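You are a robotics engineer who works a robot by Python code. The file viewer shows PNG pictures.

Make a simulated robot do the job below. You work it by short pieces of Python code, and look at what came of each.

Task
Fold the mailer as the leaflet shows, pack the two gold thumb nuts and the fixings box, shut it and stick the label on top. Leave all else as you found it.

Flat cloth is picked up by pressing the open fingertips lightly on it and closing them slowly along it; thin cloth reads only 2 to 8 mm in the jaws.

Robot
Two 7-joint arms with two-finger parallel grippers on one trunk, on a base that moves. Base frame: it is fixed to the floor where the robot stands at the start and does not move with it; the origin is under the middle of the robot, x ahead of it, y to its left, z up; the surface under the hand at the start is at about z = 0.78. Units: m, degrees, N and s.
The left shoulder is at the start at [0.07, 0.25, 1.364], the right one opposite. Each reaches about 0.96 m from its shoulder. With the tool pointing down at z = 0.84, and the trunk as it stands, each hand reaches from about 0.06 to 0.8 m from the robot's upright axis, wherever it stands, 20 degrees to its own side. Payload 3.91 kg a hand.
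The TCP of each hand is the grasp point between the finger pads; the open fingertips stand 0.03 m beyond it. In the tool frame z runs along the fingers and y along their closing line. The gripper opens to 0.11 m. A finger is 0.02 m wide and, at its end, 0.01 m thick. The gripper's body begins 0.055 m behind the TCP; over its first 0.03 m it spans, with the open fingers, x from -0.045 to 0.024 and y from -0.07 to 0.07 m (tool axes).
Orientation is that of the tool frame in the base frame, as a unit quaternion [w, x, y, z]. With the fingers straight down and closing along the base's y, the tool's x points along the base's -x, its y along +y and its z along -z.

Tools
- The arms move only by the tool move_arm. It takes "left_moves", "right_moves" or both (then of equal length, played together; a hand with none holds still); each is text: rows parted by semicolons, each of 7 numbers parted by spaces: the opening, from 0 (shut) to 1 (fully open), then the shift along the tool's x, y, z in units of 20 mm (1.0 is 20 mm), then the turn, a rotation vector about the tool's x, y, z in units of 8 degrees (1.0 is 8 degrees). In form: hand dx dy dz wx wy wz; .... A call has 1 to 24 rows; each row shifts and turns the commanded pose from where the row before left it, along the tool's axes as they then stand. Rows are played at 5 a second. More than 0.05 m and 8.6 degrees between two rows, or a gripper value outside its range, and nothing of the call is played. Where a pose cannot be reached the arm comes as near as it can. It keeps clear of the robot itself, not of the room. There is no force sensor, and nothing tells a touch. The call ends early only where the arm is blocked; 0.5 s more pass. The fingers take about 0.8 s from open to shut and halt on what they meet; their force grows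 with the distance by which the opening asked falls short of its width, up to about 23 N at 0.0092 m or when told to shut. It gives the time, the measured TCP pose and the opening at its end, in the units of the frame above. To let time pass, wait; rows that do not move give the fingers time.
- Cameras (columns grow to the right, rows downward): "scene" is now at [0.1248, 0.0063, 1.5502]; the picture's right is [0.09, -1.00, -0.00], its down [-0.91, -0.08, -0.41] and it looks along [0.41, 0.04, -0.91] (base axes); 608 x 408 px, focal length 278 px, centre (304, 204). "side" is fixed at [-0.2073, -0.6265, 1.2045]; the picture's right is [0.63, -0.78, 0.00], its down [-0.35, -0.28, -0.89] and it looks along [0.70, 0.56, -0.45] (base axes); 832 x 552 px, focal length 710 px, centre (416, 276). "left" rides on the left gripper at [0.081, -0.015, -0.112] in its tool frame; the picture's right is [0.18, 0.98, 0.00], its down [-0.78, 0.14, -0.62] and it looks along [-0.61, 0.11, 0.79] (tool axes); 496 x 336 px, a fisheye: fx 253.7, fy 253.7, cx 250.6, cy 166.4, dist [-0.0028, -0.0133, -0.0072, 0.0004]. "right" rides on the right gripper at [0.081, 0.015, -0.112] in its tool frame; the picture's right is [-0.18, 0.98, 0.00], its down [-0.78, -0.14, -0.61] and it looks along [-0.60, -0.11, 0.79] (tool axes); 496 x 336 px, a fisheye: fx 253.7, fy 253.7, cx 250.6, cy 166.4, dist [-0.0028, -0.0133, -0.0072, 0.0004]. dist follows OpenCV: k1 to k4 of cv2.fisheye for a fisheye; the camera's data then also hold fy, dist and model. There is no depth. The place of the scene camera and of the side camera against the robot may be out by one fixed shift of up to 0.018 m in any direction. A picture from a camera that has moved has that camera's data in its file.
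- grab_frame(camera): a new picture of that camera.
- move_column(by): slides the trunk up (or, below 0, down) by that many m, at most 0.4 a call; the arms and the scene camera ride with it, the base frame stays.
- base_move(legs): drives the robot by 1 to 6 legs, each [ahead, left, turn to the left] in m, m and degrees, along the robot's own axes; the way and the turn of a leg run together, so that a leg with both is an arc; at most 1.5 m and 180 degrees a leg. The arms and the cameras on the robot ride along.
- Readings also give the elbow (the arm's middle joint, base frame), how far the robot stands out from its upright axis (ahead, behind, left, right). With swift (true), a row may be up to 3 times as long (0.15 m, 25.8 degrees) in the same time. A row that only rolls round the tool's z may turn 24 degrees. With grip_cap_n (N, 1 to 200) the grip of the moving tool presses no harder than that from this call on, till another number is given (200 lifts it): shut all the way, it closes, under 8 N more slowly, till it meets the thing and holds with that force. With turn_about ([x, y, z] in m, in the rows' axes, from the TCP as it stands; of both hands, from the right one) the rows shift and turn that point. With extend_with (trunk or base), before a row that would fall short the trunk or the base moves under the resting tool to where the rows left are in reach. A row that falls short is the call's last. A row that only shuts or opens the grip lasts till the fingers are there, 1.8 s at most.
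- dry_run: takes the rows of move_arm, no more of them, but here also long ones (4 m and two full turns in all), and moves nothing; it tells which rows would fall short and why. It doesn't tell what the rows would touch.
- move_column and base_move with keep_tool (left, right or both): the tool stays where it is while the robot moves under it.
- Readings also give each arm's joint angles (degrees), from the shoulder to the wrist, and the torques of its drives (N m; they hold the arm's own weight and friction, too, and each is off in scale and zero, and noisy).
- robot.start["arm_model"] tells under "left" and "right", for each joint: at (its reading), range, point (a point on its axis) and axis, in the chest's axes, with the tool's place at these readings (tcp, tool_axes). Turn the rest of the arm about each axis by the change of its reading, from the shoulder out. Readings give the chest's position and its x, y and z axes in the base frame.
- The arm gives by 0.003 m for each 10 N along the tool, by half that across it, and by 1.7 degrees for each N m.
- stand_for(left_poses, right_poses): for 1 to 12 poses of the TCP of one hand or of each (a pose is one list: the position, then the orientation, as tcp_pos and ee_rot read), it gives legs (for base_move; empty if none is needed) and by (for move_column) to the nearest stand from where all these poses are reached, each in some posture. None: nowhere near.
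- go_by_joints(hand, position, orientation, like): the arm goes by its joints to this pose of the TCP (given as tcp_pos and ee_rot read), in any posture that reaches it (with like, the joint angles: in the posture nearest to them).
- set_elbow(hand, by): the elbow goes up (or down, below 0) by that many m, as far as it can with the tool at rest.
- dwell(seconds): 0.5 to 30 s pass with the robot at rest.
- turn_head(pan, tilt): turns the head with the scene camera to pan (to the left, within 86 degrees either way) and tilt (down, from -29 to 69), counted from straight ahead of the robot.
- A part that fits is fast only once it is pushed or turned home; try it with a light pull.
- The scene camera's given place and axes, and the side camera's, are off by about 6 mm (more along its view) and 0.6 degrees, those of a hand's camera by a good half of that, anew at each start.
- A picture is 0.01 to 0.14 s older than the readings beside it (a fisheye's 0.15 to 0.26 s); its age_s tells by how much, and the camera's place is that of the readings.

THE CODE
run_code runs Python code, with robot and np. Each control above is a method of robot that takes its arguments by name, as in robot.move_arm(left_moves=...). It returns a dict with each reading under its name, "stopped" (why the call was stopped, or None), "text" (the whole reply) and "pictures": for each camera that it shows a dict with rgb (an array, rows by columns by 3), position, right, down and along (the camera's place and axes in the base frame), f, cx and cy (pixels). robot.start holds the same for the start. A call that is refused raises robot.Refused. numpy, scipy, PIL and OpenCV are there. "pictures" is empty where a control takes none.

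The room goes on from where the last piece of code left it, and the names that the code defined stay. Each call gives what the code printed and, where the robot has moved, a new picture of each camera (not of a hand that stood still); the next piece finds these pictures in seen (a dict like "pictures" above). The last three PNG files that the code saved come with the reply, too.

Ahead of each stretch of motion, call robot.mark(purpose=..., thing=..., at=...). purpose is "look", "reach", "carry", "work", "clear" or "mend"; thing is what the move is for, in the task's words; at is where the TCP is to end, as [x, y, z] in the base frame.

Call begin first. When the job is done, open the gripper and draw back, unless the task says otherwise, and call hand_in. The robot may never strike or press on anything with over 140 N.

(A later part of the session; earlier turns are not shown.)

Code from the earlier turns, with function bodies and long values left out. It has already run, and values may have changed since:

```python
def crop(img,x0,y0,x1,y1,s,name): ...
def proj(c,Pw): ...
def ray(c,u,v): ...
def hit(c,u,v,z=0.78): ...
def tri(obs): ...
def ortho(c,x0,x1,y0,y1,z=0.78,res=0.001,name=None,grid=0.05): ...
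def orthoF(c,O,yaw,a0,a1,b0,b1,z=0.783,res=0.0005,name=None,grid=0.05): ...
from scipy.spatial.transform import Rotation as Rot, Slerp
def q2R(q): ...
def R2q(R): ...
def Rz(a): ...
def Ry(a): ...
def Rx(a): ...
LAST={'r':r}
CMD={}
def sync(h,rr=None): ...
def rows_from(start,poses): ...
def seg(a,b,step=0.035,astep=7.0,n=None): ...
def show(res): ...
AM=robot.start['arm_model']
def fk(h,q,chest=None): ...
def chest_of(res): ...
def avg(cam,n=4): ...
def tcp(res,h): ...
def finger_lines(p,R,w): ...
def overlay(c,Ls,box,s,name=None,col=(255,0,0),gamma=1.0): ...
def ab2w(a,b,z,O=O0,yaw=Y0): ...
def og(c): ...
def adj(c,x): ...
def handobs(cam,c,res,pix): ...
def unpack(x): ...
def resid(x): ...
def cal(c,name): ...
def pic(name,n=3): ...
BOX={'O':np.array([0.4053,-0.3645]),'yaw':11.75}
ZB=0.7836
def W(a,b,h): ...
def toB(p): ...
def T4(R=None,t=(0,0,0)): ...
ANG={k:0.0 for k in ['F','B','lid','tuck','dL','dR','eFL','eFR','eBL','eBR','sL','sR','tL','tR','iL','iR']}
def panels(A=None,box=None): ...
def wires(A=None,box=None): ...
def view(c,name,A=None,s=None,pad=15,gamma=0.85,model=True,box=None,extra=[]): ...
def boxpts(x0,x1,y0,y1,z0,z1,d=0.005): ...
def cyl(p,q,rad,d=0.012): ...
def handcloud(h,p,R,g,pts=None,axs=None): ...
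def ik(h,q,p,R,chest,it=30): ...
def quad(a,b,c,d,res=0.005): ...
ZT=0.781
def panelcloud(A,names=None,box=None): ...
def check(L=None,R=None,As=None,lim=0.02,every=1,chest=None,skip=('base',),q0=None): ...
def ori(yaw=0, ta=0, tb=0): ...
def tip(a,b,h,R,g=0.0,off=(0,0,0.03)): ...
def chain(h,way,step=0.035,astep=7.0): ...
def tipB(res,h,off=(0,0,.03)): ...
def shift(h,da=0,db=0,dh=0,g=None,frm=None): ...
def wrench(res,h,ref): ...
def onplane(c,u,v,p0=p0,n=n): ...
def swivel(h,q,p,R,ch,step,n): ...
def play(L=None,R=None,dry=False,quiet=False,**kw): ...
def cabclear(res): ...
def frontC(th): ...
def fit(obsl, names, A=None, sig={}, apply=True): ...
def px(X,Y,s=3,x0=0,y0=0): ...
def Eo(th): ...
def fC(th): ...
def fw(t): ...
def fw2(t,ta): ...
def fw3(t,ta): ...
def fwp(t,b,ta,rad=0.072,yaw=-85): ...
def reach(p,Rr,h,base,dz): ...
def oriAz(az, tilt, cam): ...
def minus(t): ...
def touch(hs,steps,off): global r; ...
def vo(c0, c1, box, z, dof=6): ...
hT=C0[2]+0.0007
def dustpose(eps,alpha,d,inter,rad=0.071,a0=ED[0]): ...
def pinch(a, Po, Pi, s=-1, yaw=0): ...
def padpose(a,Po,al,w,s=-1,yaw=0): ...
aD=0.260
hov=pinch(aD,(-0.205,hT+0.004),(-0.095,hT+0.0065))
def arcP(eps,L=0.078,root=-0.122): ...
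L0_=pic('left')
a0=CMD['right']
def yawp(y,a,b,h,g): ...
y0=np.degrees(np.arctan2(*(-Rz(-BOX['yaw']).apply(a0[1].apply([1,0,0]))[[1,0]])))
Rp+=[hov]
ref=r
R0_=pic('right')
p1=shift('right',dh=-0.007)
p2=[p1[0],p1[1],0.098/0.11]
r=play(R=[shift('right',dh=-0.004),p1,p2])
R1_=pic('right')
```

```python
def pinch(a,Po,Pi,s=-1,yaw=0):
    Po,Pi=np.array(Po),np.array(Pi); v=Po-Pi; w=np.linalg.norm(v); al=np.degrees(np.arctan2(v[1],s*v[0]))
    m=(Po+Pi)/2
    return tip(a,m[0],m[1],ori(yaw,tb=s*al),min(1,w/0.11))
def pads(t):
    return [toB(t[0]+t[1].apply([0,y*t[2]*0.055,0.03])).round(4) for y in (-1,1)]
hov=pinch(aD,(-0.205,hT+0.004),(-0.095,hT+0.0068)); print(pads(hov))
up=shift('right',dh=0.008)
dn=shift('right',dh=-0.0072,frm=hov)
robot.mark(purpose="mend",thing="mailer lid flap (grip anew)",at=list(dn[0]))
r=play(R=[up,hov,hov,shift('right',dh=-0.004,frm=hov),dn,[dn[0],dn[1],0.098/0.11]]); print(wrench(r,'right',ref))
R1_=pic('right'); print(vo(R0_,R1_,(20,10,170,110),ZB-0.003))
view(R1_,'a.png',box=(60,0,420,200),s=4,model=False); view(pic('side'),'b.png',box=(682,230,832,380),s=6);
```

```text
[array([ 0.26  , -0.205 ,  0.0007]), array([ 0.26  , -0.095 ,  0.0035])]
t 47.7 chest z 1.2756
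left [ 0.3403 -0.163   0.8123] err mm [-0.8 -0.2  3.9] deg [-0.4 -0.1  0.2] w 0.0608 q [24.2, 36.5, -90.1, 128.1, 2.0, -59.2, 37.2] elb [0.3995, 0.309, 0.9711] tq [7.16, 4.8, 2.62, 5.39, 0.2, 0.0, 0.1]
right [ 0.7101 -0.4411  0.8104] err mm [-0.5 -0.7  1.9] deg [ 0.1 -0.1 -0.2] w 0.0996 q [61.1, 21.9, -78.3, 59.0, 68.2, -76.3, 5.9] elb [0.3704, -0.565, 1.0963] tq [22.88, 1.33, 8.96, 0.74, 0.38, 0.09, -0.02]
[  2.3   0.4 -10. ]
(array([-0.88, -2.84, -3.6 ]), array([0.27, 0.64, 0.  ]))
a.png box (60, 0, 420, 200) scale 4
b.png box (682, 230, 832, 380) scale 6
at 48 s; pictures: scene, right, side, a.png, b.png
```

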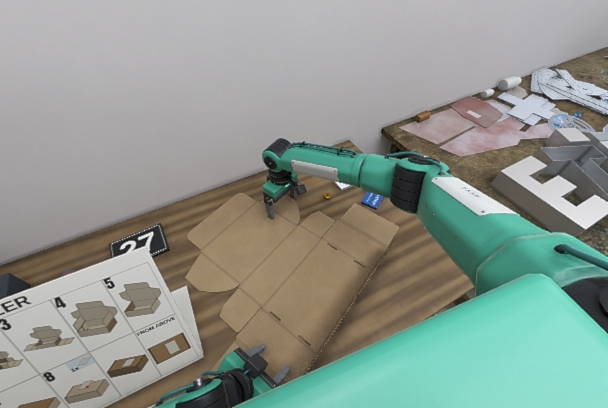

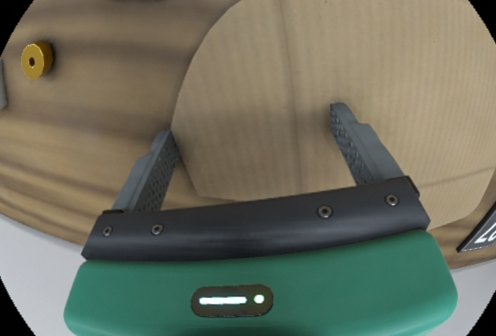

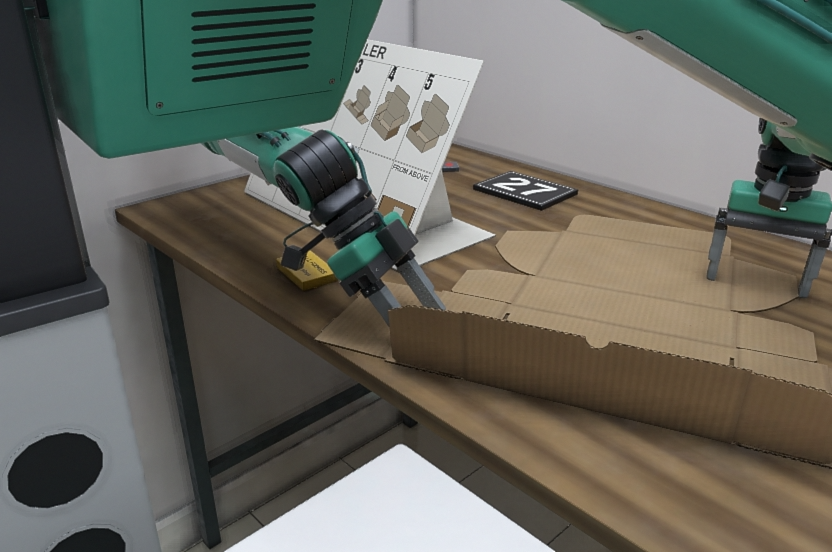

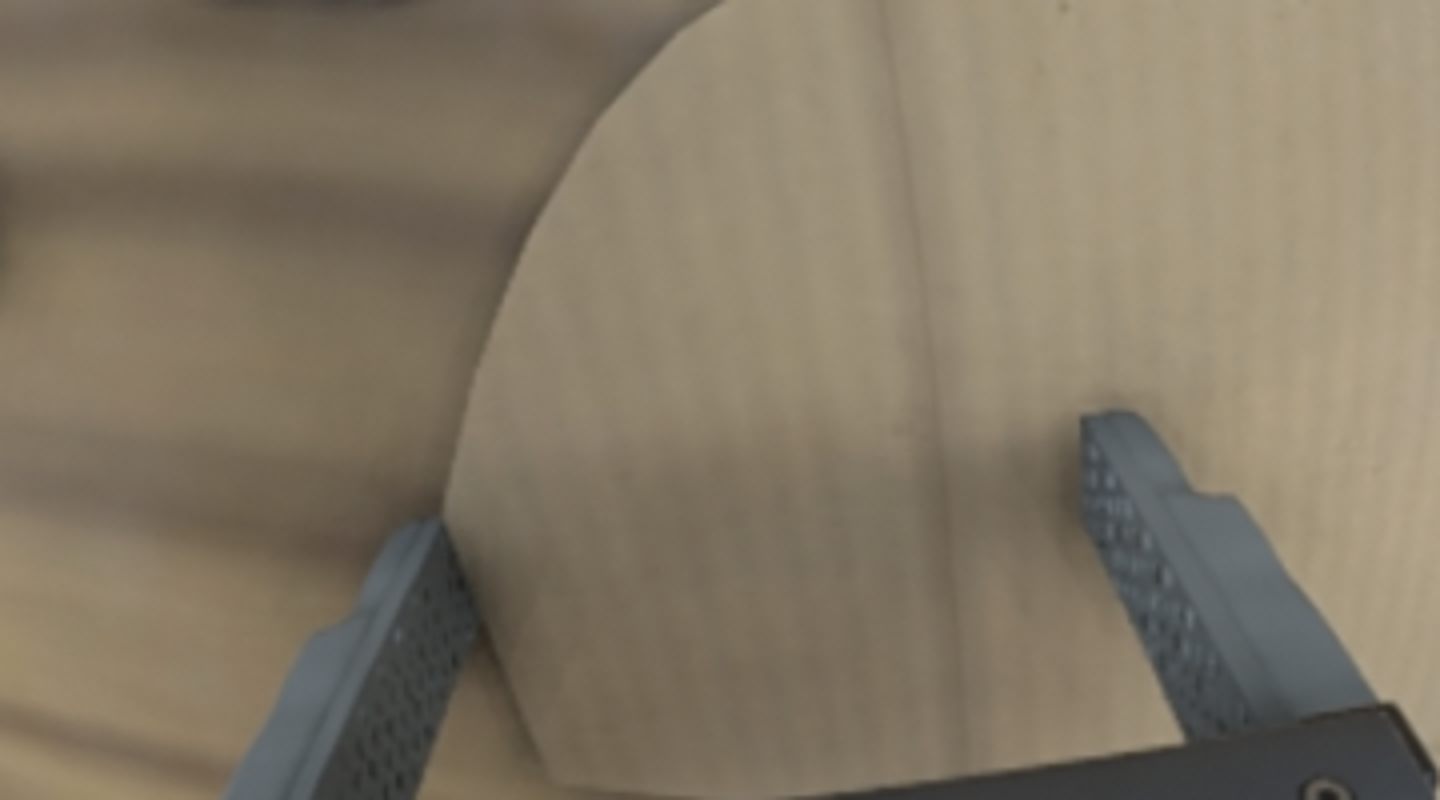

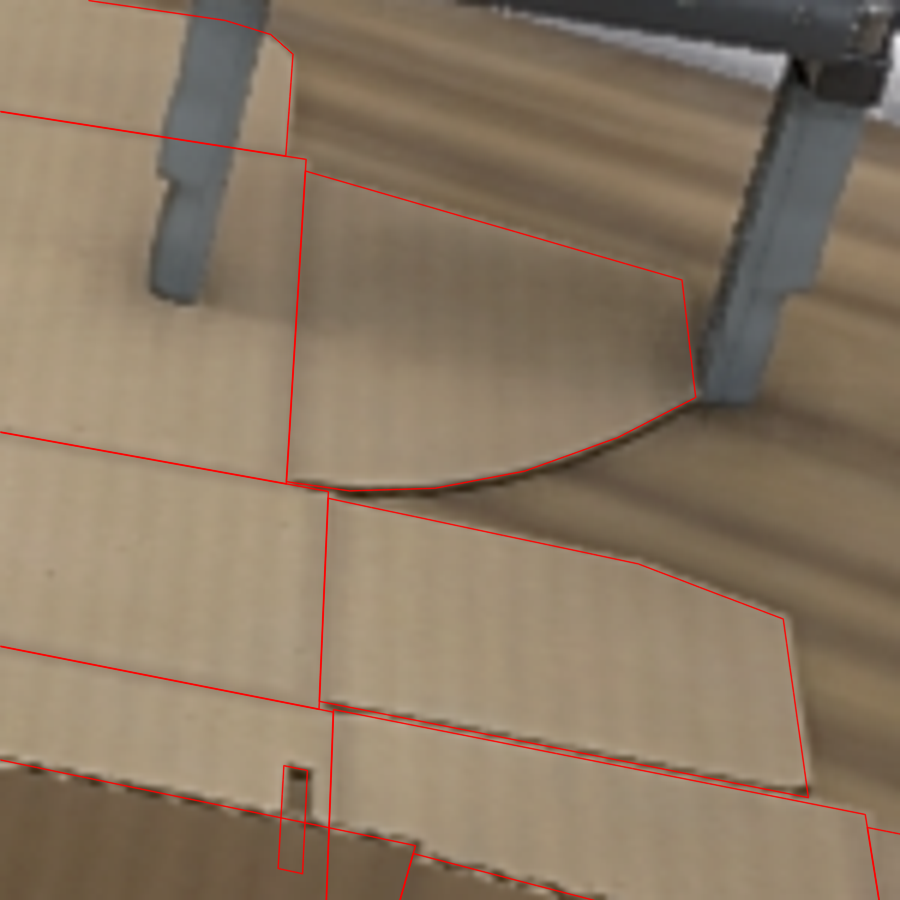

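```python
print(pads(CMD['right']))
hb=hT+0.0025
roll=[pinch(aD,(-0.1975,hT-0.002),(-0.105,hb-0.003))]+[pinch(aD,arcP(e,0.0755),(bi,hb-0.003)) for e,bi in ((8,-0.109),(20,-0.113),(33,-0.117),(45,-0.120))]
check(None,roll,lim=0.01)
robot.mark(purpose="work",thing="mailer lid flap",at=list(roll[-1][0]))
r=play(R=roll,swift=True)
view(pic('right'),'a.png',A={'dR':45},box=(60,0,420,200),s=4); view(pic('side'),'b.png',A={'dR':45},box=(632,180,832,380),s=5);
```

```text
[array([ 0.26  , -0.199 , -0.0063]), array([ 0.26  , -0.101 , -0.0039])]
left q [ 24.  36. -90. 127.   3. -59.  37.] elbow [0.4   0.309 0.972]
right q [ 66.  13. -99.  66.  35. -92.  35.] elbow [ 0.409 -0.511  1.111]
left fing - sL 0mm@0; left fing - tL 7mm@0; right fing - lid 0mm@4; right fing - dR 1mm@0
t 49.1 chest z 1.2738
left [ 0.3398 -0.1626  0.8122] err mm [-1.3  0.2  3.8] deg [-0.7 -0.1  0.1] w 0.0607 q [24.2, 36.4, -90.1, 127.9, 2.1, -58.9, 37.2] elb [0.3967, 0.3104, 0.9704] tq [7.41, 5.7, 2.17, 5.88, 0.33, -0.35, 0.05]
right [ 0.7022 -0.4117  0.8373] err mm [-1.8  5.7  9.1] deg [ 0.7 -0.2 -0.6] w 0.0783 q [65.9, 13.5, -98.1, 68.1, 35.0, -92.9, 35.4] elb [0.4091, -0.5162, 1.1118] tq [16.9, 4.45, 6.59, -2.78, 0.64, 1.11, -0.41]
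a.png box (60, 0, 420, 200) scale 4
b.png box (632, 180, 832, 380) scale 5
at 49 s; pictures: scene, right, side, a.png, b.png
```

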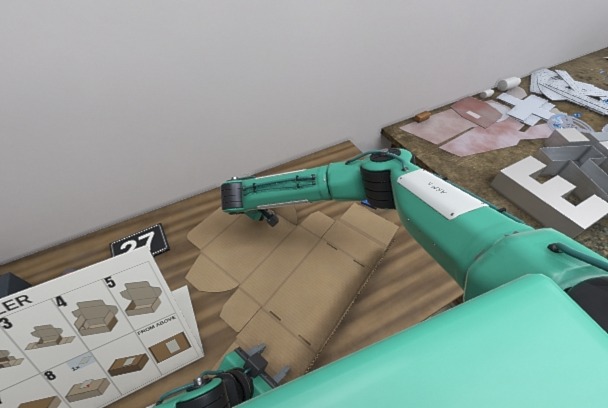

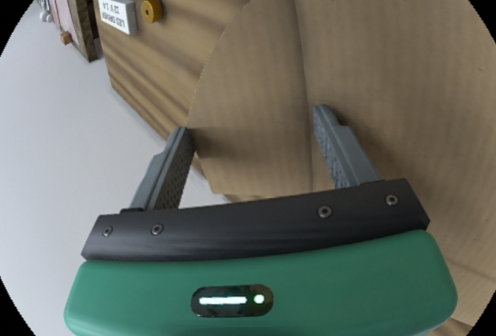

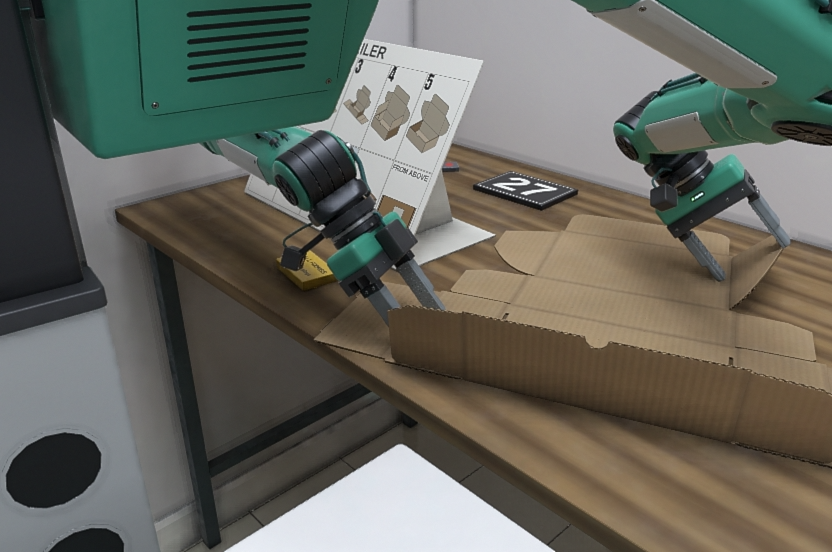

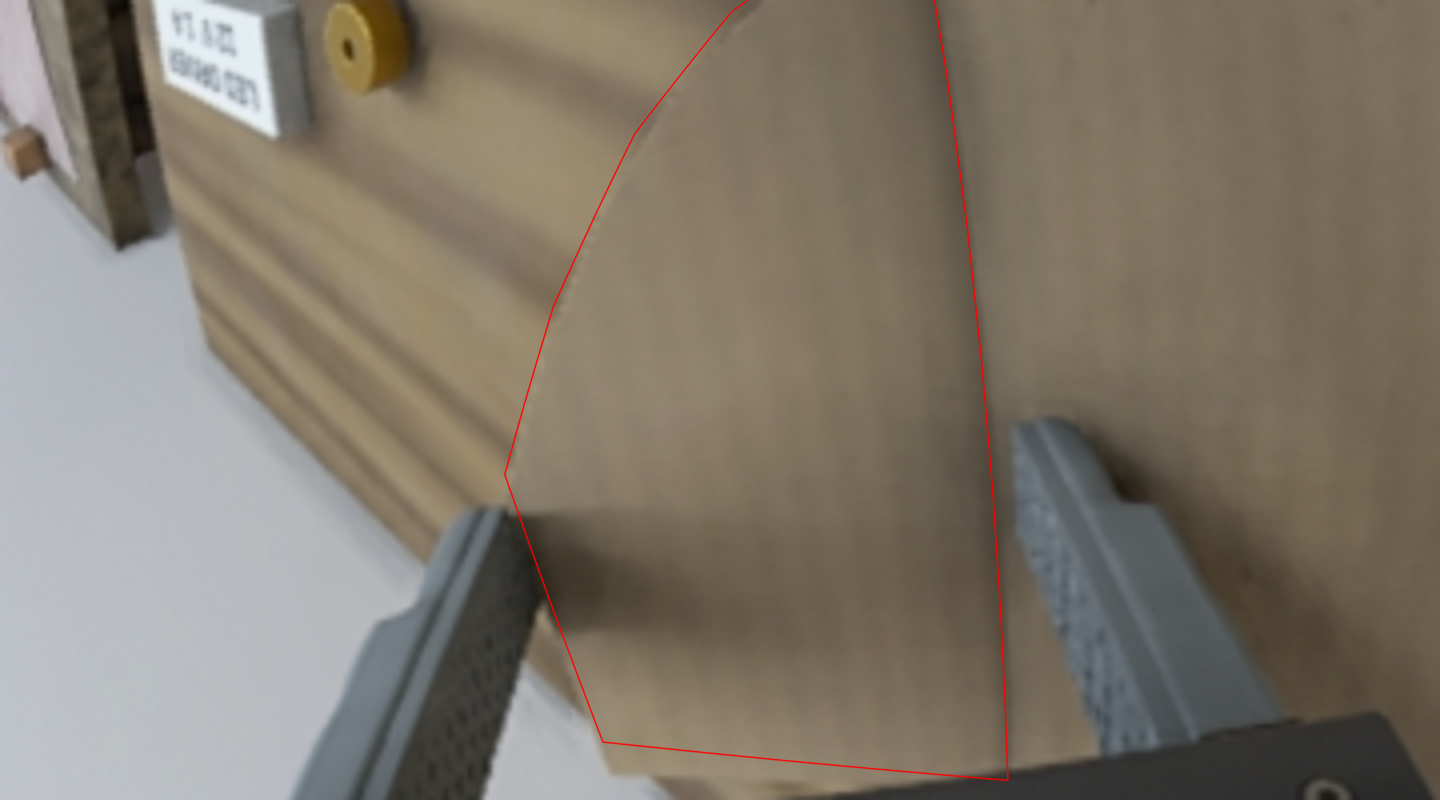

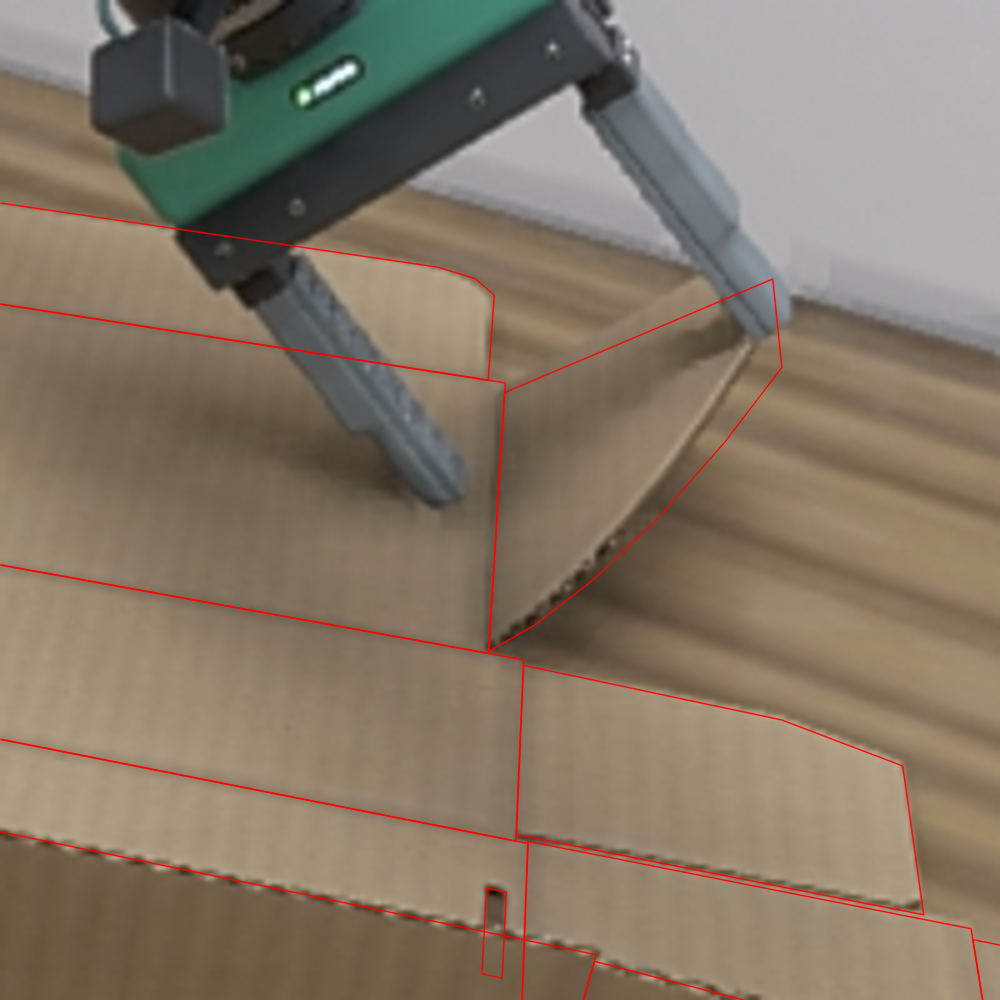

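```python
def padpose(a,Po,al,w,s=-1,yaw=0):
    # al>0: hand leans outward (top away from the box)
    t=np.radians(-al); return pinch(a,Po,np.array(Po)-w*np.array([s*np.cos(t),np.sin(t)]),s,yaw)
def lidgrip(th,eps,along=0.038,g=0.0,lid=0,x=0.092,gam=0,off=0.0):
    M=panels({'B':th,'lid':lid,'dR':eps,'F':ANG['F']})['MdR']; Rm=M[:3,:3]
    f,e1,n=Rm[:,0],Rm[:,1],Rm[:,2]
    z=-f*np.cos(np.radians(gam))+e1*np.sin(np.radians(gam)); y=n; xx=np.cross(y,z)
    Rr=Rot.from_matrix(np.array([xx,y,z]).T)
    tp=(M@[along,x,-0.0023+off,1])[:3]
    return [tp-0.03*z,Rr,g]
pre=lidgrip(0,55,along=0.088,g=0.08/0.11); print(pads(pre),pre[1].apply([1,0,0]))
Rp=[shift('right',dh=0.014,db=0.002,g=0.088/0.11)]
Rp+=chain(Rp[0],[padpose(aD,(-0.192,0.082),-28,0.09),padpose(aD,(-0.212,0.07),0,0.085),pre],astep=8)
check(None,Rp,As={'dR':30},lim=0.02); play(R=Rp,dry=True)
q=check(None,Rp+[lidgrip(0,55,0.045,0.7)],As={'dR':30},lim=0.001)
def epsof(t): return np.interp(t,[0,30,60,100,135],[55,40,15,-10,-18])
ths=list(range(0,136,5))
arc=[lidgrip(t,epsof(t)) for t in ths]
for k in (6,12,20,28): check(None,arc[:k],As=[{'B':t,'dR':epsof(t)} for t in ths],q0=q,lim=0.025,skip=('base','dR','sL','tL','iL'),every=3)
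```

```text
[array([ 0.2675, -0.2071,  0.0478]), array([ 0.2675, -0.1416,  0.0937])] [-9.60922859e-01 -2.76816290e-01 -1.38777878e-17]
left q [ 25.  36. -90. 127.   3. -59.  37.] elbow [0.4   0.309 0.97 ]
right q [ 66.  15. -64.  25.  95. -92. -26.] elbow [ 0.405 -0.524  1.125]
left fing - sL 0mm@0; left fing - tL 7mm@0; left fing - iL 13mm@0; right fing - lid 1mm@0; right fing - dR 10mm@0
every row is in reach
left q [ 25.  36. -90. 127.   3. -59.  37.] elbow [0.4   0.309 0.97 ]
right q [ 63.  14. -65.  26.  95. -89. -25.] elbow [ 0.4   -0.514  1.106]
left fing - sL 0mm@0
left q [ 25.  36. -90. 127.   3. -59.  37.] elbow [0.4   0.309 0.97 ]
right q [ 52.  30. -52.  53. 107. -82. -34.] elbow [ 0.31  -0.601  1.069]
left fing - eFL 25mm@0
left q [ 25.  36. -90. 127.   3. -59.  37.] elbow [0.4   0.309 0.97 ]
right q [ 46.  31. -39.  49. 125. -99. -67.] elbow [ 0.283 -0.603  1.044]
left fing - eFL 25mm@0
left q [ 25.  36. -90. 127.   3. -59.  37.] elbow [0.4   0.309 0.97 ]
right q [  62.   39.  -87.   48.  160. -115. -123.] elbow [ 0.293 -0.652  1.127]
left fing - eFL 25mm@0
left q [ 25.  36. -90. 127.   3. -59.  37.] elbow [0.4   0.309 0.97 ]
right q [  62.   53.  -93.   68.  148. -106. -170.] elbow [ 0.216 -0.705  1.155]
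left fing - eFL 25mm@0; left fing - eBL 13mm@27; left body - dL 25mm@27
at 49 s; pictures: scene, side
```

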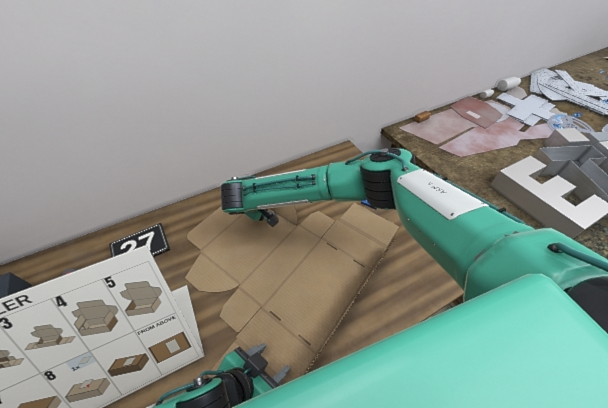

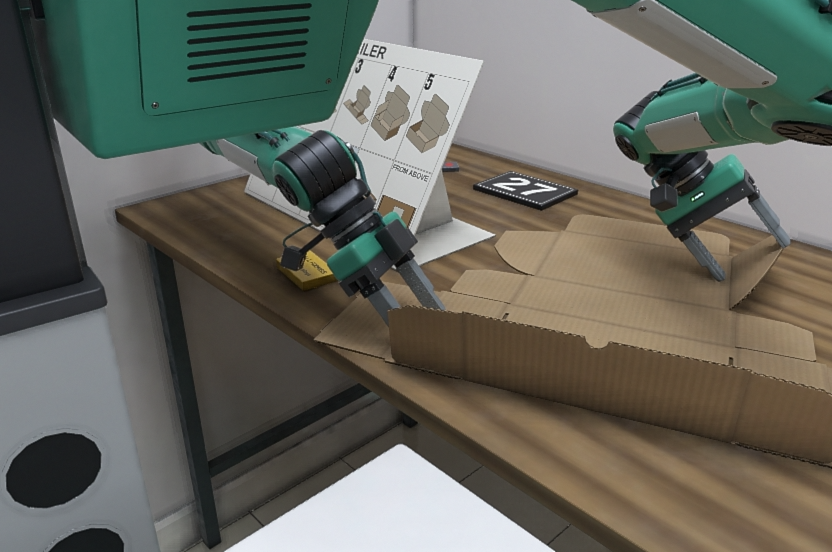

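```python
def flip(t): return [t[0],t[1]*Rz(180),t[2]]
ch=chest_of(LAST['r'])
def margins(h,poses,q,ch):
    rg=np.array(AM[h]['range']); m=np.full(7,999.); emax=0; zmin=9
    for p,Rr,g in poses:
        q,e,pts,axs=ik(h,q,p,Rr,ch); m=np.minimum(m,np.minimum(q-rg[:,0],rg[:,1]-q)); emax=max(emax,e)
    cl=handcloud(h,p,Rr,g,pts,axs); zmin={k:round(v[:,2].min()-ZT,3) for k,v in cl.items()}
    return m.round(0),round(emax,4),q.round(0),zmin
for gam in (0,15,25):
  for ef,em in ((-15,15),(5,30),(20,40)):
    for fl in (0,1):
        ee=lambda t: np.interp(t,[0,60,135],[55,em,ef])
        arc=[lidgrip(t,ee(t),gam=gam) for t in ths]
        if fl: arc=[flip(t) for t in arc]
        print(gam,ef,fl,*margins('right',arc,[63,14,-65,36,95,-89,155 if fl else -25],ch))
```

```text
0 -15 0 [107.  36.  82.  24.  18.   0.  11.] 0.0001 [  44.   51.  -62.   67.  137. -113. -161.] {'fing': np.float64(0.125), 'body': np.float64(0.09), 'cam': np.float64(0.06), 'arm': np.float64(0.106)}
0 -15 1 [106.  36.  82.  24.  18.   0.  17.] 0.0001 [  44.   51.  -62.   67.  137. -113.   19.] {'fing': np.float64(0.125), 'body': np.float64(0.075), 'cam': np.float64(0.19), 'arm': np.float64(0.106)}
0 5 0 [87. 36. 82. 24. 22.  1. 18.] 0.0002 [  25.   47.  -38.   64.  142. -114. -154.] {'fing': np.float64(0.106), 'body': np.float64(0.053), 'cam': np.float64(0.015), 'arm': np.float64(0.047)}
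0 5 1 [87. 36. 82. 24. 22.  1. 16.] 0.0002 [  25.   47.  -38.   64.  142. -114.   26.] {'fing': np.float64(0.106), 'body': np.float64(0.042), 'cam': np.float64(0.138), 'arm': np.float64(0.047)}
0 20 0 [77. 36. 82. 24. 19.  2. 23.] 0.0001 [  14.   42.  -22.   63.  145. -113. -149.] {'fing': np.float64(0.084), 'body': np.float64(0.022), 'cam': np.float64(-0.022), 'arm': np.float64(-0.0)}
0 20 1 [77. 36. 82. 24. 19.  2. 15.] 0.0001 [  14.   42.  -22.   63.  145. -113.   31.] {'fing': np.float64(0.084), 'body': np.float64(0.012), 'cam': np.float64(0.1), 'arm': np.float64(-0.0)}
15 -15 0 [105.  48.  54.  43.   0.   0.   3.] 0.0395 [  59.   49.  -93.   63.  153. -115. -169.] {'fing': np.float64(0.12), 'body': np.float64(0.071), 'cam': np.float64(0.032), 'arm': np.float64(0.063)}
15 -15 1 [100.  48.  31.  43.   0.   0.   9.] 0.0382 [  70.   45. -116.   60.  162. -115.   -1.] {'fing': np.float64(0.12), 'body': np.float64(0.058), 'cam': np.float64(0.158), 'arm': np.float64(0.062)}
15 5 0 [91. 48. 78. 48.  0.  0.  9.] 0.0356 [  40.   50.  -69.   62.  159. -115. -163.] {'fing': np.float64(0.091), 'body': np.float64(0.027), 'cam': np.float64(-0.012), 'arm': np.float64(0.003)}
15 5 1 [90. 48. 63. 48.  0.  0.  9.] 0.0289 [  48.   50.  -84.   60.  164. -115.    9.] {'fing': np.float64(0.091), 'body': np.float64(0.017), 'cam': np.float64(0.104), 'arm': np.float64(0.001)}
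15 20 0 [80. 48. 87. 48.  5.  0. 19.] 0.0367 [  21.   44.  -40.   62.  159. -115. -153.] {'fing': np.float64(0.07), 'body': np.float64(-0.001), 'cam': np.float64(-0.043), 'arm': np.float64(-0.042)}
15 20 1 [80. 48. 87. 48.  2.  0.  9.] 0.0316 [  25.   47.  -50.   60.  162. -115.   21.] {'fing': np.float64(0.07), 'body': np.float64(-0.01), 'cam': np.float64(0.064), 'arm': np.float64(-0.043)}
25 -15 0 [101.  48.  73.  39.   0.   0.  14.] 0.0879 [  47.   49.  -74.   69.  149. -115. -158.] {'fing': np.float64(0.109), 'body': np.float64(0.053), 'cam': np.float64(0.011), 'arm': np.float64(0.037)}
25 -15 1 [101.  55.  46.  39.   0.   0.  17.] 0.0816 [  54.   48.  -87.   67.  151. -115.   13.] {'fing': np.float64(0.109), 'body': np.float64(0.042), 'cam': np.float64(0.136), 'arm': np.float64(0.035)}
25 5 0 [90. 52. 90. 52.  0.  0. 18.] 0.0822 [  31.   47.  -54.   67.  158. -115. -154.] {'fing': np.float64(0.082), 'body': np.float64(0.013), 'cam': np.float64(-0.026), 'arm': np.float64(-0.02)}
25 5 1 [96. 56. 46. 52.  0.  0. 17.] 0.0758 [  36.   49.  -64.   65.  160. -115.   19.] {'fing': np.float64(0.082), 'body': np.float64(0.004), 'cam': np.float64(0.082), 'arm': np.float64(-0.021)}
25 20 0 [81. 51. 90. 56.  0.  0. 22.] 0.0742 [  19.   43.  -38.   65.  162. -115. -150.] {'fing': np.float64(0.062), 'body': np.float64(-0.013), 'cam': np.float64(-0.051), 'arm': np.float64(-0.065)}
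25 20 1 [85. 56. 46. 56.  0.  0. 17.] 0.0702 [  22.   45.  -46.   64.  164. -115.   25.] {'fing': np.float64(0.062), 'body': np.float64(-0.021), 'cam': np.float64(0.042), 'arm': np.float64(-0.065)}
at 49 s; pictures: none, as the robot has not moved
```

```python
def epsof(t): return np.interp(t,[0,50,90,115,135],[55,48,30,8,-10])
arc=[flip(lidgrip(t,epsof(t))) for t in ths]
print(*margins('right',arc,[63,14,-65,36,95,-89,155],ch))
pre=flip(lidgrip(0,55,along=0.090,g=0.08/0.11))
def rollpath(a,b,n,lift,sign,gmid=None):
    # z axis swings straight, the roll about it runs evenly in the given direction
    za,zb=a[1].apply([0,0,1]),b[1].apply([0,0,1]); ax=np.cross(za,zb); an=np.arctan2(np.linalg.norm(ax),za@zb); ax=ax/max(np.linalg.norm(ax),1e-9)
    rem=((Rot.from_rotvec(ax*an)*a[1]).inv()*b[1]).as_rotvec()[2]
    if sign and np.sign(rem)!=sign: rem-=np.sign(rem)*2*np.pi
    out=[]
    for t in np.arange(1,n+1)/n:
        s=t*t*(3-2*t); s=0.5*s+0.5*t
        g=a[2]+(b[2]-a[2])*s
        if gmid is not None: g=g+(gmid-g)*np.sin(np.pi*t)
        out.append([a[0]+(b[0]-a[0])*s+np.array(lift)*np.sin(np.pi*t),Rot.from_rotvec(ax*an*s)*a[1]*Rot.from_rotvec([0,0,rem*s]),g])
    return out
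Rp=[shift('right',dh=0.014,db=0.002,g=0.088/0.11)]; Rp.append(shift('right',dh=0.04,db=0.008,frm=Rp[0]))
for sg in (1,-1):
    R2p=Rp+rollpath(Rp[-1],shift('right',dh=0.025,frm=pre),14,[-0.01,0.0,0.025],sg)+[pre]
    print(sg,*margins('right',R2p,r['right_joint angles'],ch)); q=check(None,R2p,As={'dR':35},lim=0.02)
```

```text
[85. 36. 82. 24. 22.  1. 14.] 0.0001 [  38.   50.  -54.   66.  137. -114.   21.] {'fing': np.float64(0.121), 'body': np.float64(0.067), 'cam': np.float64(0.177), 'arm': np.float64(0.092)}
1 [101.  34.  49.  23.  95.  14.  15.] 0.0001 [ 62.  11. -37.  25.  69. -98. 153.] {'fing': np.float64(0.046), 'body': np.float64(0.104), 'cam': np.float64(0.164), 'arm': np.float64(0.183)}
left q [ 25.  36. -90. 127.   3. -59.  37.] elbow [0.4   0.309 0.97 ]
right q [ 62.  11. -37.  25.  69. -98. 153.] elbow [ 0.404 -0.504  1.103]
left fing - sL 0mm@0; left fing - tL 7mm@0; left fing - iL 13mm@0; right fing - lid 1mm@0; right fing - dR 10mm@0
-1 [94. 36. 49. 46. 64. 18.  0.] 0.3874 [  61.   29.  -66.   61.   92.  -83. -172.] {'fing': np.float64(0.046), 'body': np.float64(0.104), 'cam': np.float64(0.164), 'arm': np.float64(0.184)}
left q [ 25.  36. -90. 127.   3. -59.  37.] elbow [0.4   0.309 0.97 ]
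right q [  61.   29.  -66.   61.   92.  -83. -172.] elbow [ 0.341 -0.6    1.109]
left fing - sL 0mm@0; left fing - tL 7mm@0; left fing - iL 13mm@0; right fing - lid 1mm@0; right fing - dR 10mm@0; right IKFAIL -387mm@14
at 49 s; pictures: none, as the robot has not moved
```

```python
R2p=Rp+rollpath(Rp[-1],shift('right',dh=0.025,frm=pre),14,[-0.01,0.0,0.025],1)+[pre]
d=play(R=R2p,dry=True)
if 'every row' in d['text']:
    robot.mark(purpose="reach",thing="mailer lid flap",at=list(pre[0]))
    r=play(R=R2p,swift=True)
    ANG['dR']=30
    view(pic('right'),'a.png',box=(60,0,420,200),s=4); view(pic('side'),'b.png',box=(632,180,832,380),s=5);
```

```text
every row is in reach
t 53.1 chest z 1.2747
left [ 0.3406 -0.1632  0.8123] err mm [-0.5 -0.4  3.9] deg [-0.4 -0.1  0.2] w 0.0607 q [24.1, 36.5, -90.1, 128.2, 1.9, -59.3, 37.2] elb [0.4003, 0.3143, 0.9706] tq [7.33, 5.07, 2.68, 5.56, 0.28, 0.1, 0.01]
right [ 0.729  -0.4807  0.879 ] err mm [-0.4 -2.1 -1.6] deg [ 0.1  0.1 -0. ] w 0.0797 q [59.3, 13.2, -36.5, 31.6, 69.3, -99.1, 156.3] elb [0.393, -0.517, 1.0884] tq [28.72, 2.2, 7.89, 5.41, 0.95, -0.24, -0.15]
a.png box (60, 0, 420, 200) scale 4
b.png box (632, 180, 832, 380) scale 5
at 53 s; pictures: scene, right, side, a.png, b.png
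```

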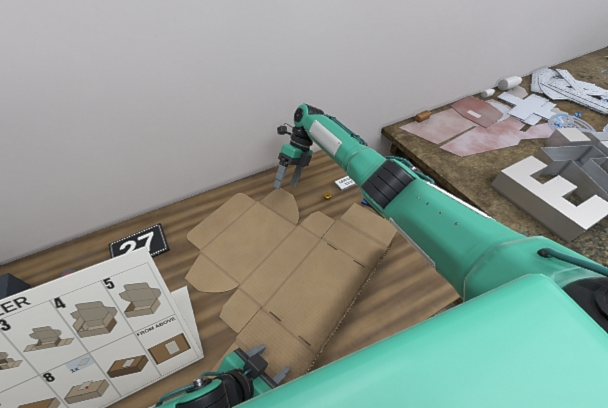

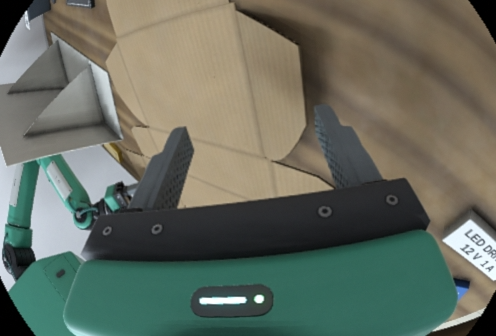

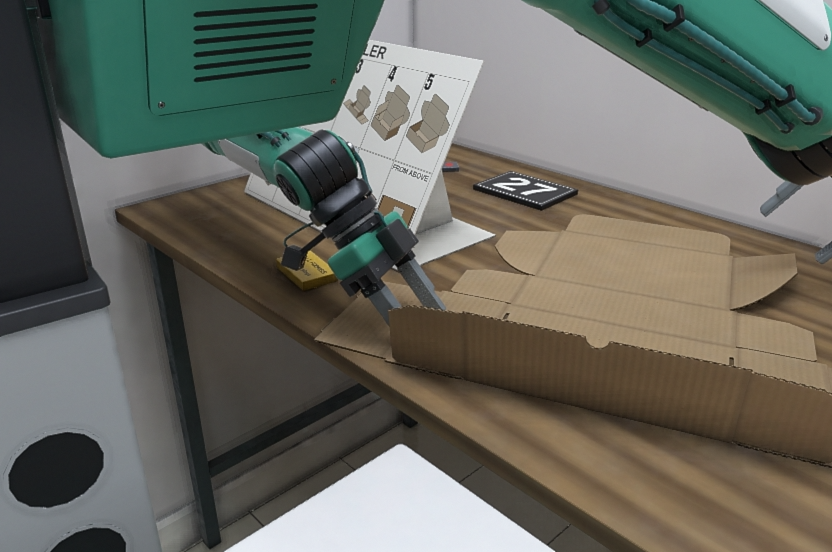

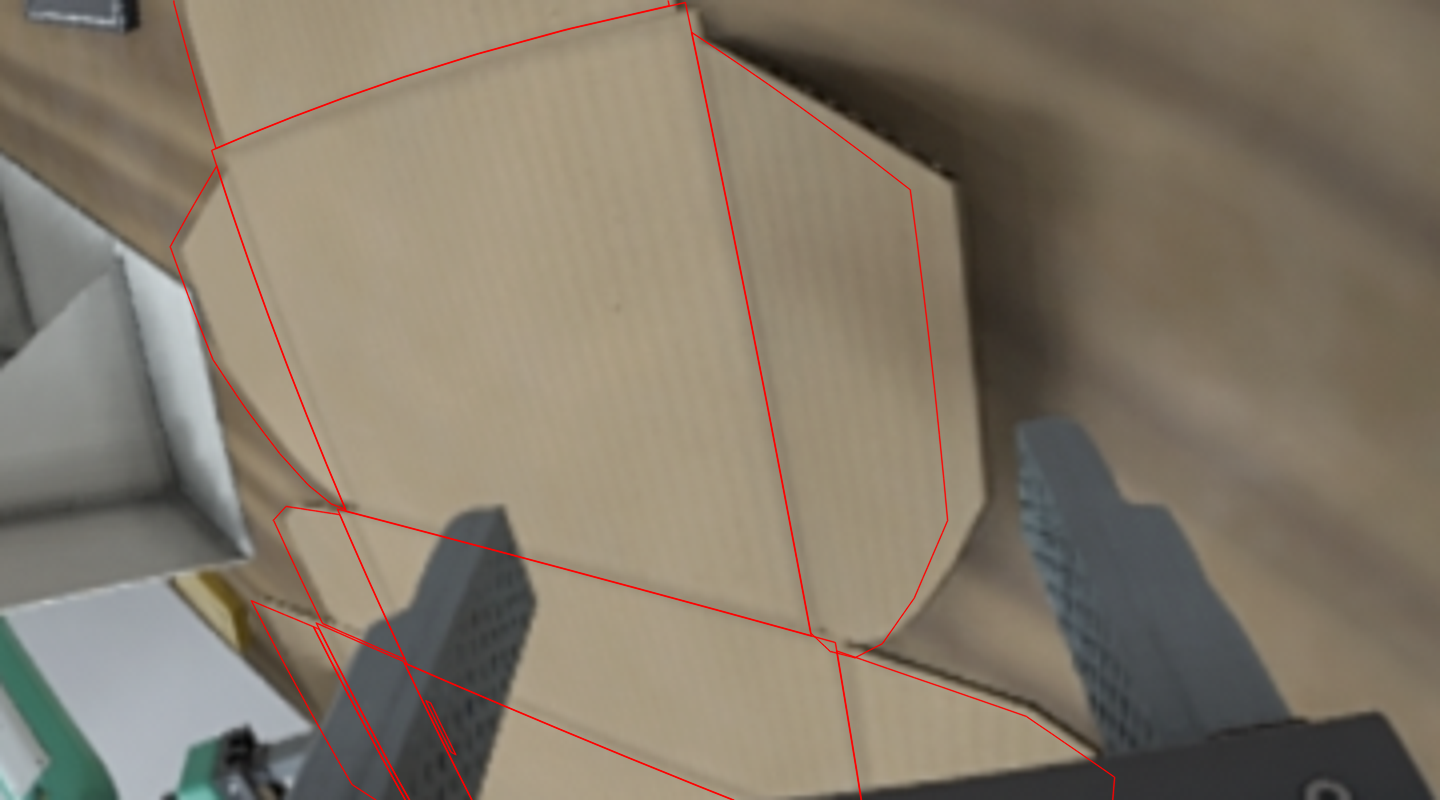

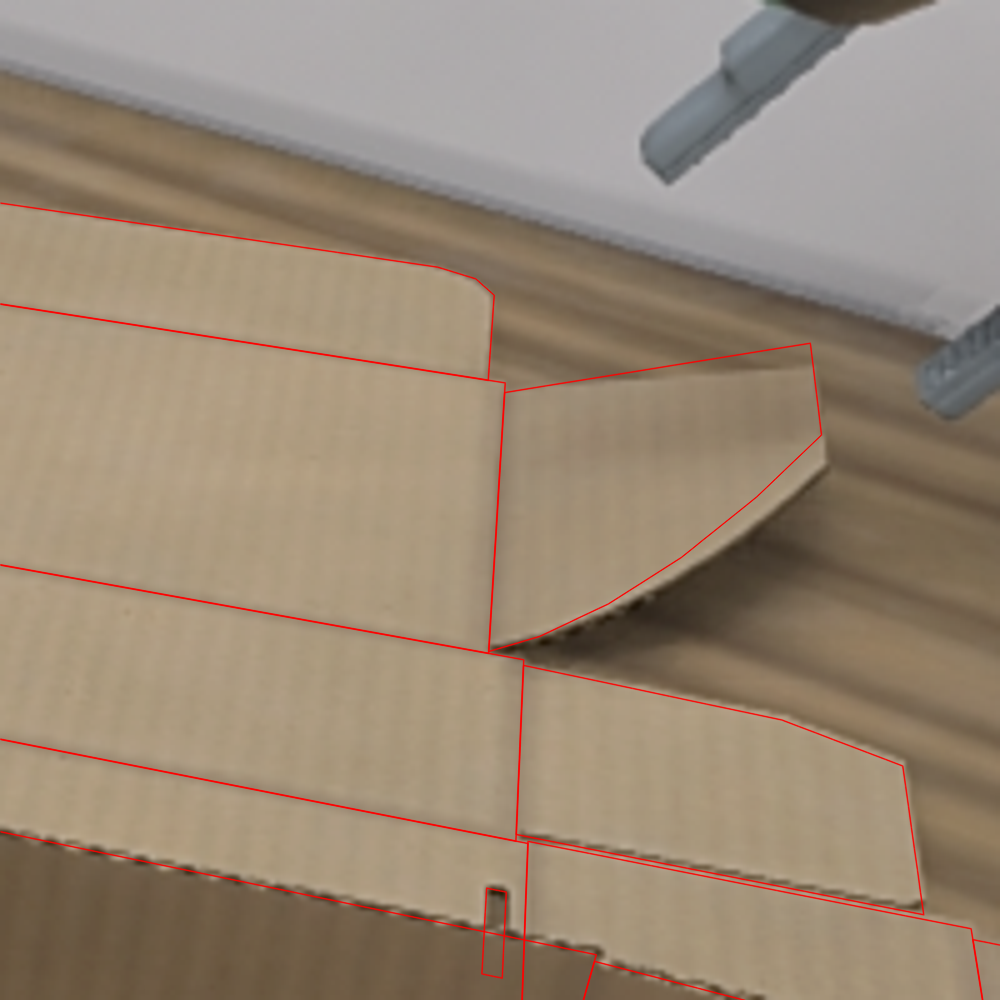

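```python
ANG['dR']=25
G=lambda al,w: flip(lidgrip(0,55,al,w/0.11))
Rp=[G(0.078,0.097),G(0.064,0.097),G(0.053,0.097),G(0.049,0.07),G(0.044,0.04),G(0.040,0.012),G(0.040,0.0)]
print([pads(t) for t in Rp[2:4]])
robot.mark(purpose="reach",thing="mailer lid flap",at=list(Rp[-1][0]))
r=play(R=Rp)
ANG['dR']=55
view(pic('right'),'a.png',box=(60,0,420,200),s=4); view(pic('side'),'b.png',box=(632,180,832,380),s=5);
```

```text
[[array([ 0.2675, -0.1146,  0.0699]), array([ 0.2675, -0.194 ,  0.0143])], [array([ 0.2675, -0.1233,  0.0589]), array([ 0.2675, -0.1807,  0.0187])]]
t 55.1 chest z 1.2747
left [ 0.3406 -0.1631  0.8122] err mm [-0.5 -0.3  3.8] deg [-0.6 -0.1  0.1] w 0.0609 q [24.1, 36.5, -90.1, 128.1, 1.9, -59.2, 37.3] elb [0.4003, 0.3143, 0.9706] tq [6.69, 5.5, 2.36, 5.88, 0.25, -0.23, 0.01]
right [ 0.7199 -0.4505  0.8422] err mm [-1.6  0.6  2.6] deg [0.7 0.2 0.5] w 0.0024 q [56.3, 11.1, -36.4, 31.4, 68.6, -96.1, 155.9] elb [0.3909, -0.5011, 1.0696] tq [26.06, 3.87, 7.19, 3.78, -0.46, 0.52, -0.17]
a.png box (60, 0, 420, 200) scale 4
b.png box (632, 180, 832, 380) scale 5
at 55 s; pictures: scene, right, side, a.png, b.png
```

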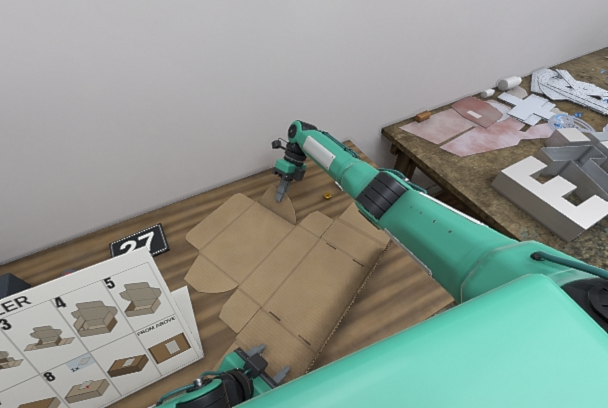

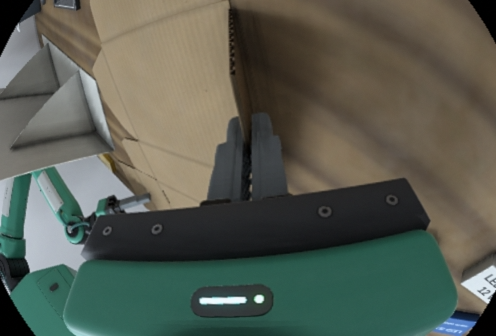

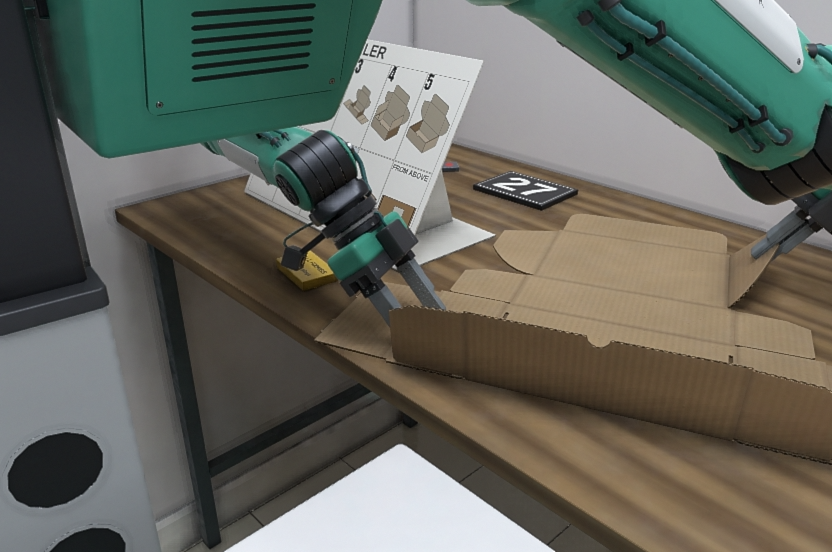

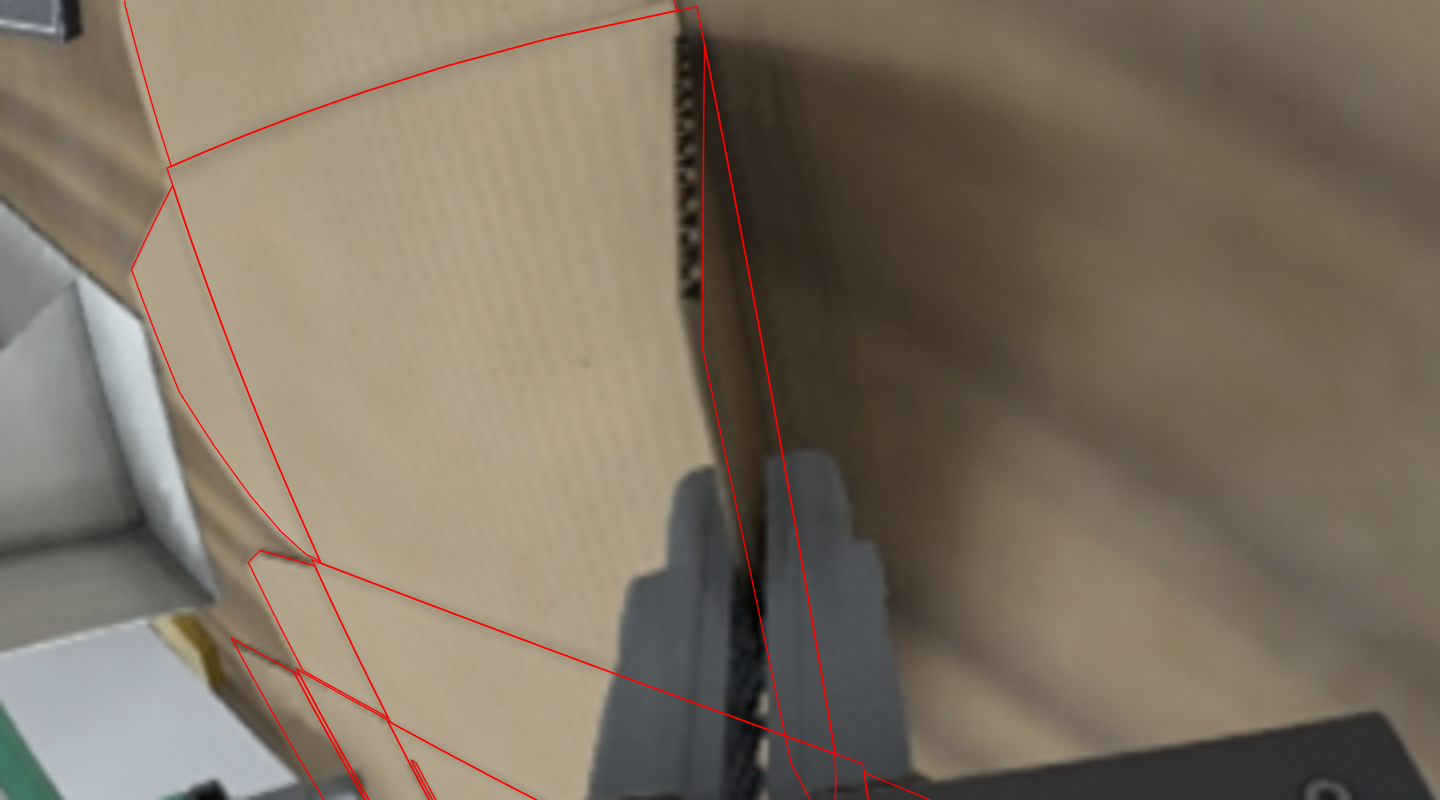

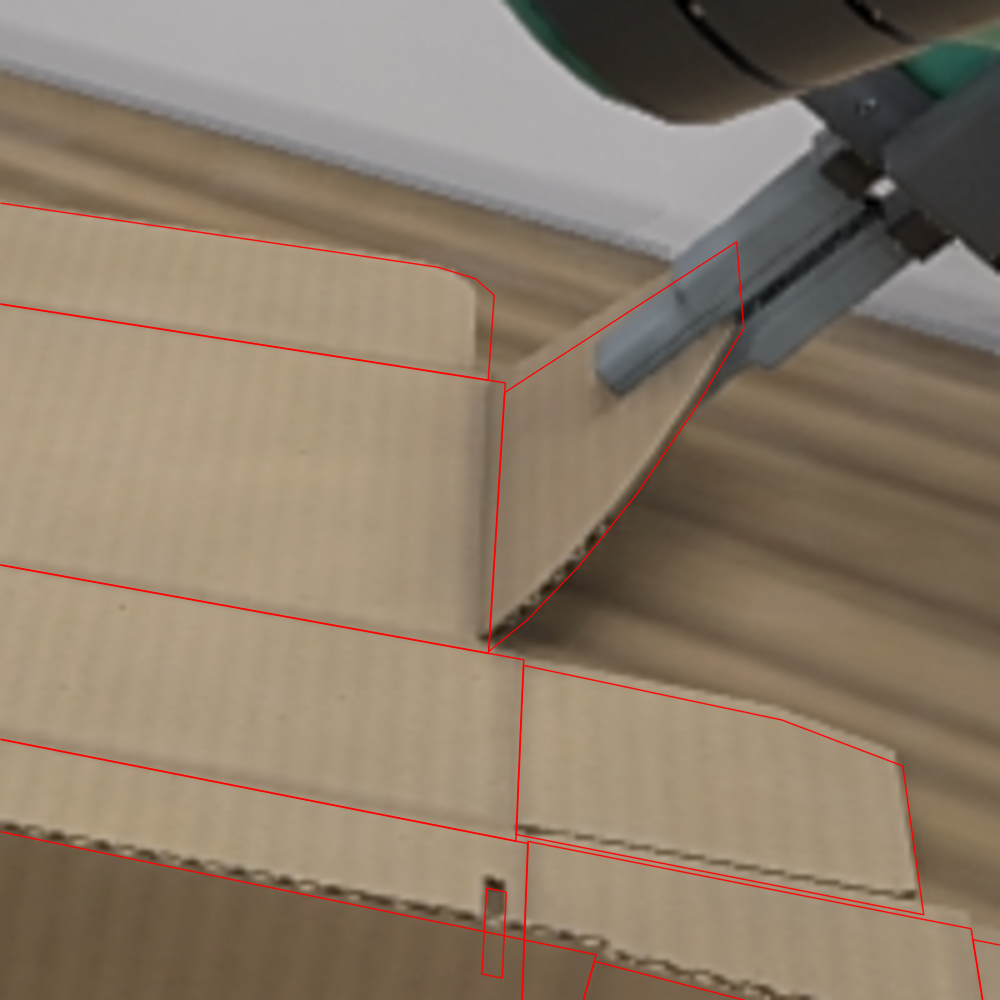

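```python
cR=pic('right'); cD=pic('side')
fit([(cD,'base',(-.0865,.1325),px(484,322,3,300,270)),(cD,'iL',(.085,.0805),px(49,203,3,300,270)),(cD,'B',(0,-.13),px(518,827,5,632,180)),(cD,'B',(.089,-.122),px(481,637,5,632,180)),
     (cD,'eBR',(.082,.07),px(895,752,5,632,180)),(cD,'tuck',(0,-.1175),px(474,372,5,632,180)),(cR,'dL',(.079,-.134),px(127,273,4,60,0)),(cR,'lid',(.169,.122),px(166,172,4,60,0))],['x','y','yaw'])
def T_of(p,R): return T4(R,p)
def pose_of(T,g=0): return [T[:3,3].copy(),Rot.from_matrix(T[:3,:3]),g]
Tm=T_of(*tcp(r,'right')); Tc=T_of(*CMD['right'][:2])
M0=panels({'dR':55})['MdR']
for T in (Tm,Tc):
    g=np.linalg.inv(M0)@T; print(g[:3,3].round(4)); print(g[:3,:3].round(3))
```

```text
{'x': np.float64(2.7), 'y': np.float64(0.1), 'yaw': np.float64(0.7)} res [ 2.4 -0.3 -0.8  1.8 -0.9  0.8  0.1  1.4 -0.2  0.3 -0.  -0.   0.4 -0.9
 -0.9 -1.3]
{'O': array([ 0.42168329, -0.3673868 ]), 'yaw': np.float64(16.80197442971939)} {'F': 82, 'dR': 55}
[ 0.0731  0.086  -0.0022]
[[ 0.003 -0.013 -1.   ]
 [ 1.    -0.003  0.003]
 [-0.003 -1.     0.013]]
[ 0.0716  0.0873 -0.0046]
[[ 0.007 -0.    -1.   ]
 [ 1.    -0.01   0.007]
 [-0.01  -1.    -0.   ]]
at 55 s; pictures: none, as the robot has not moved
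```

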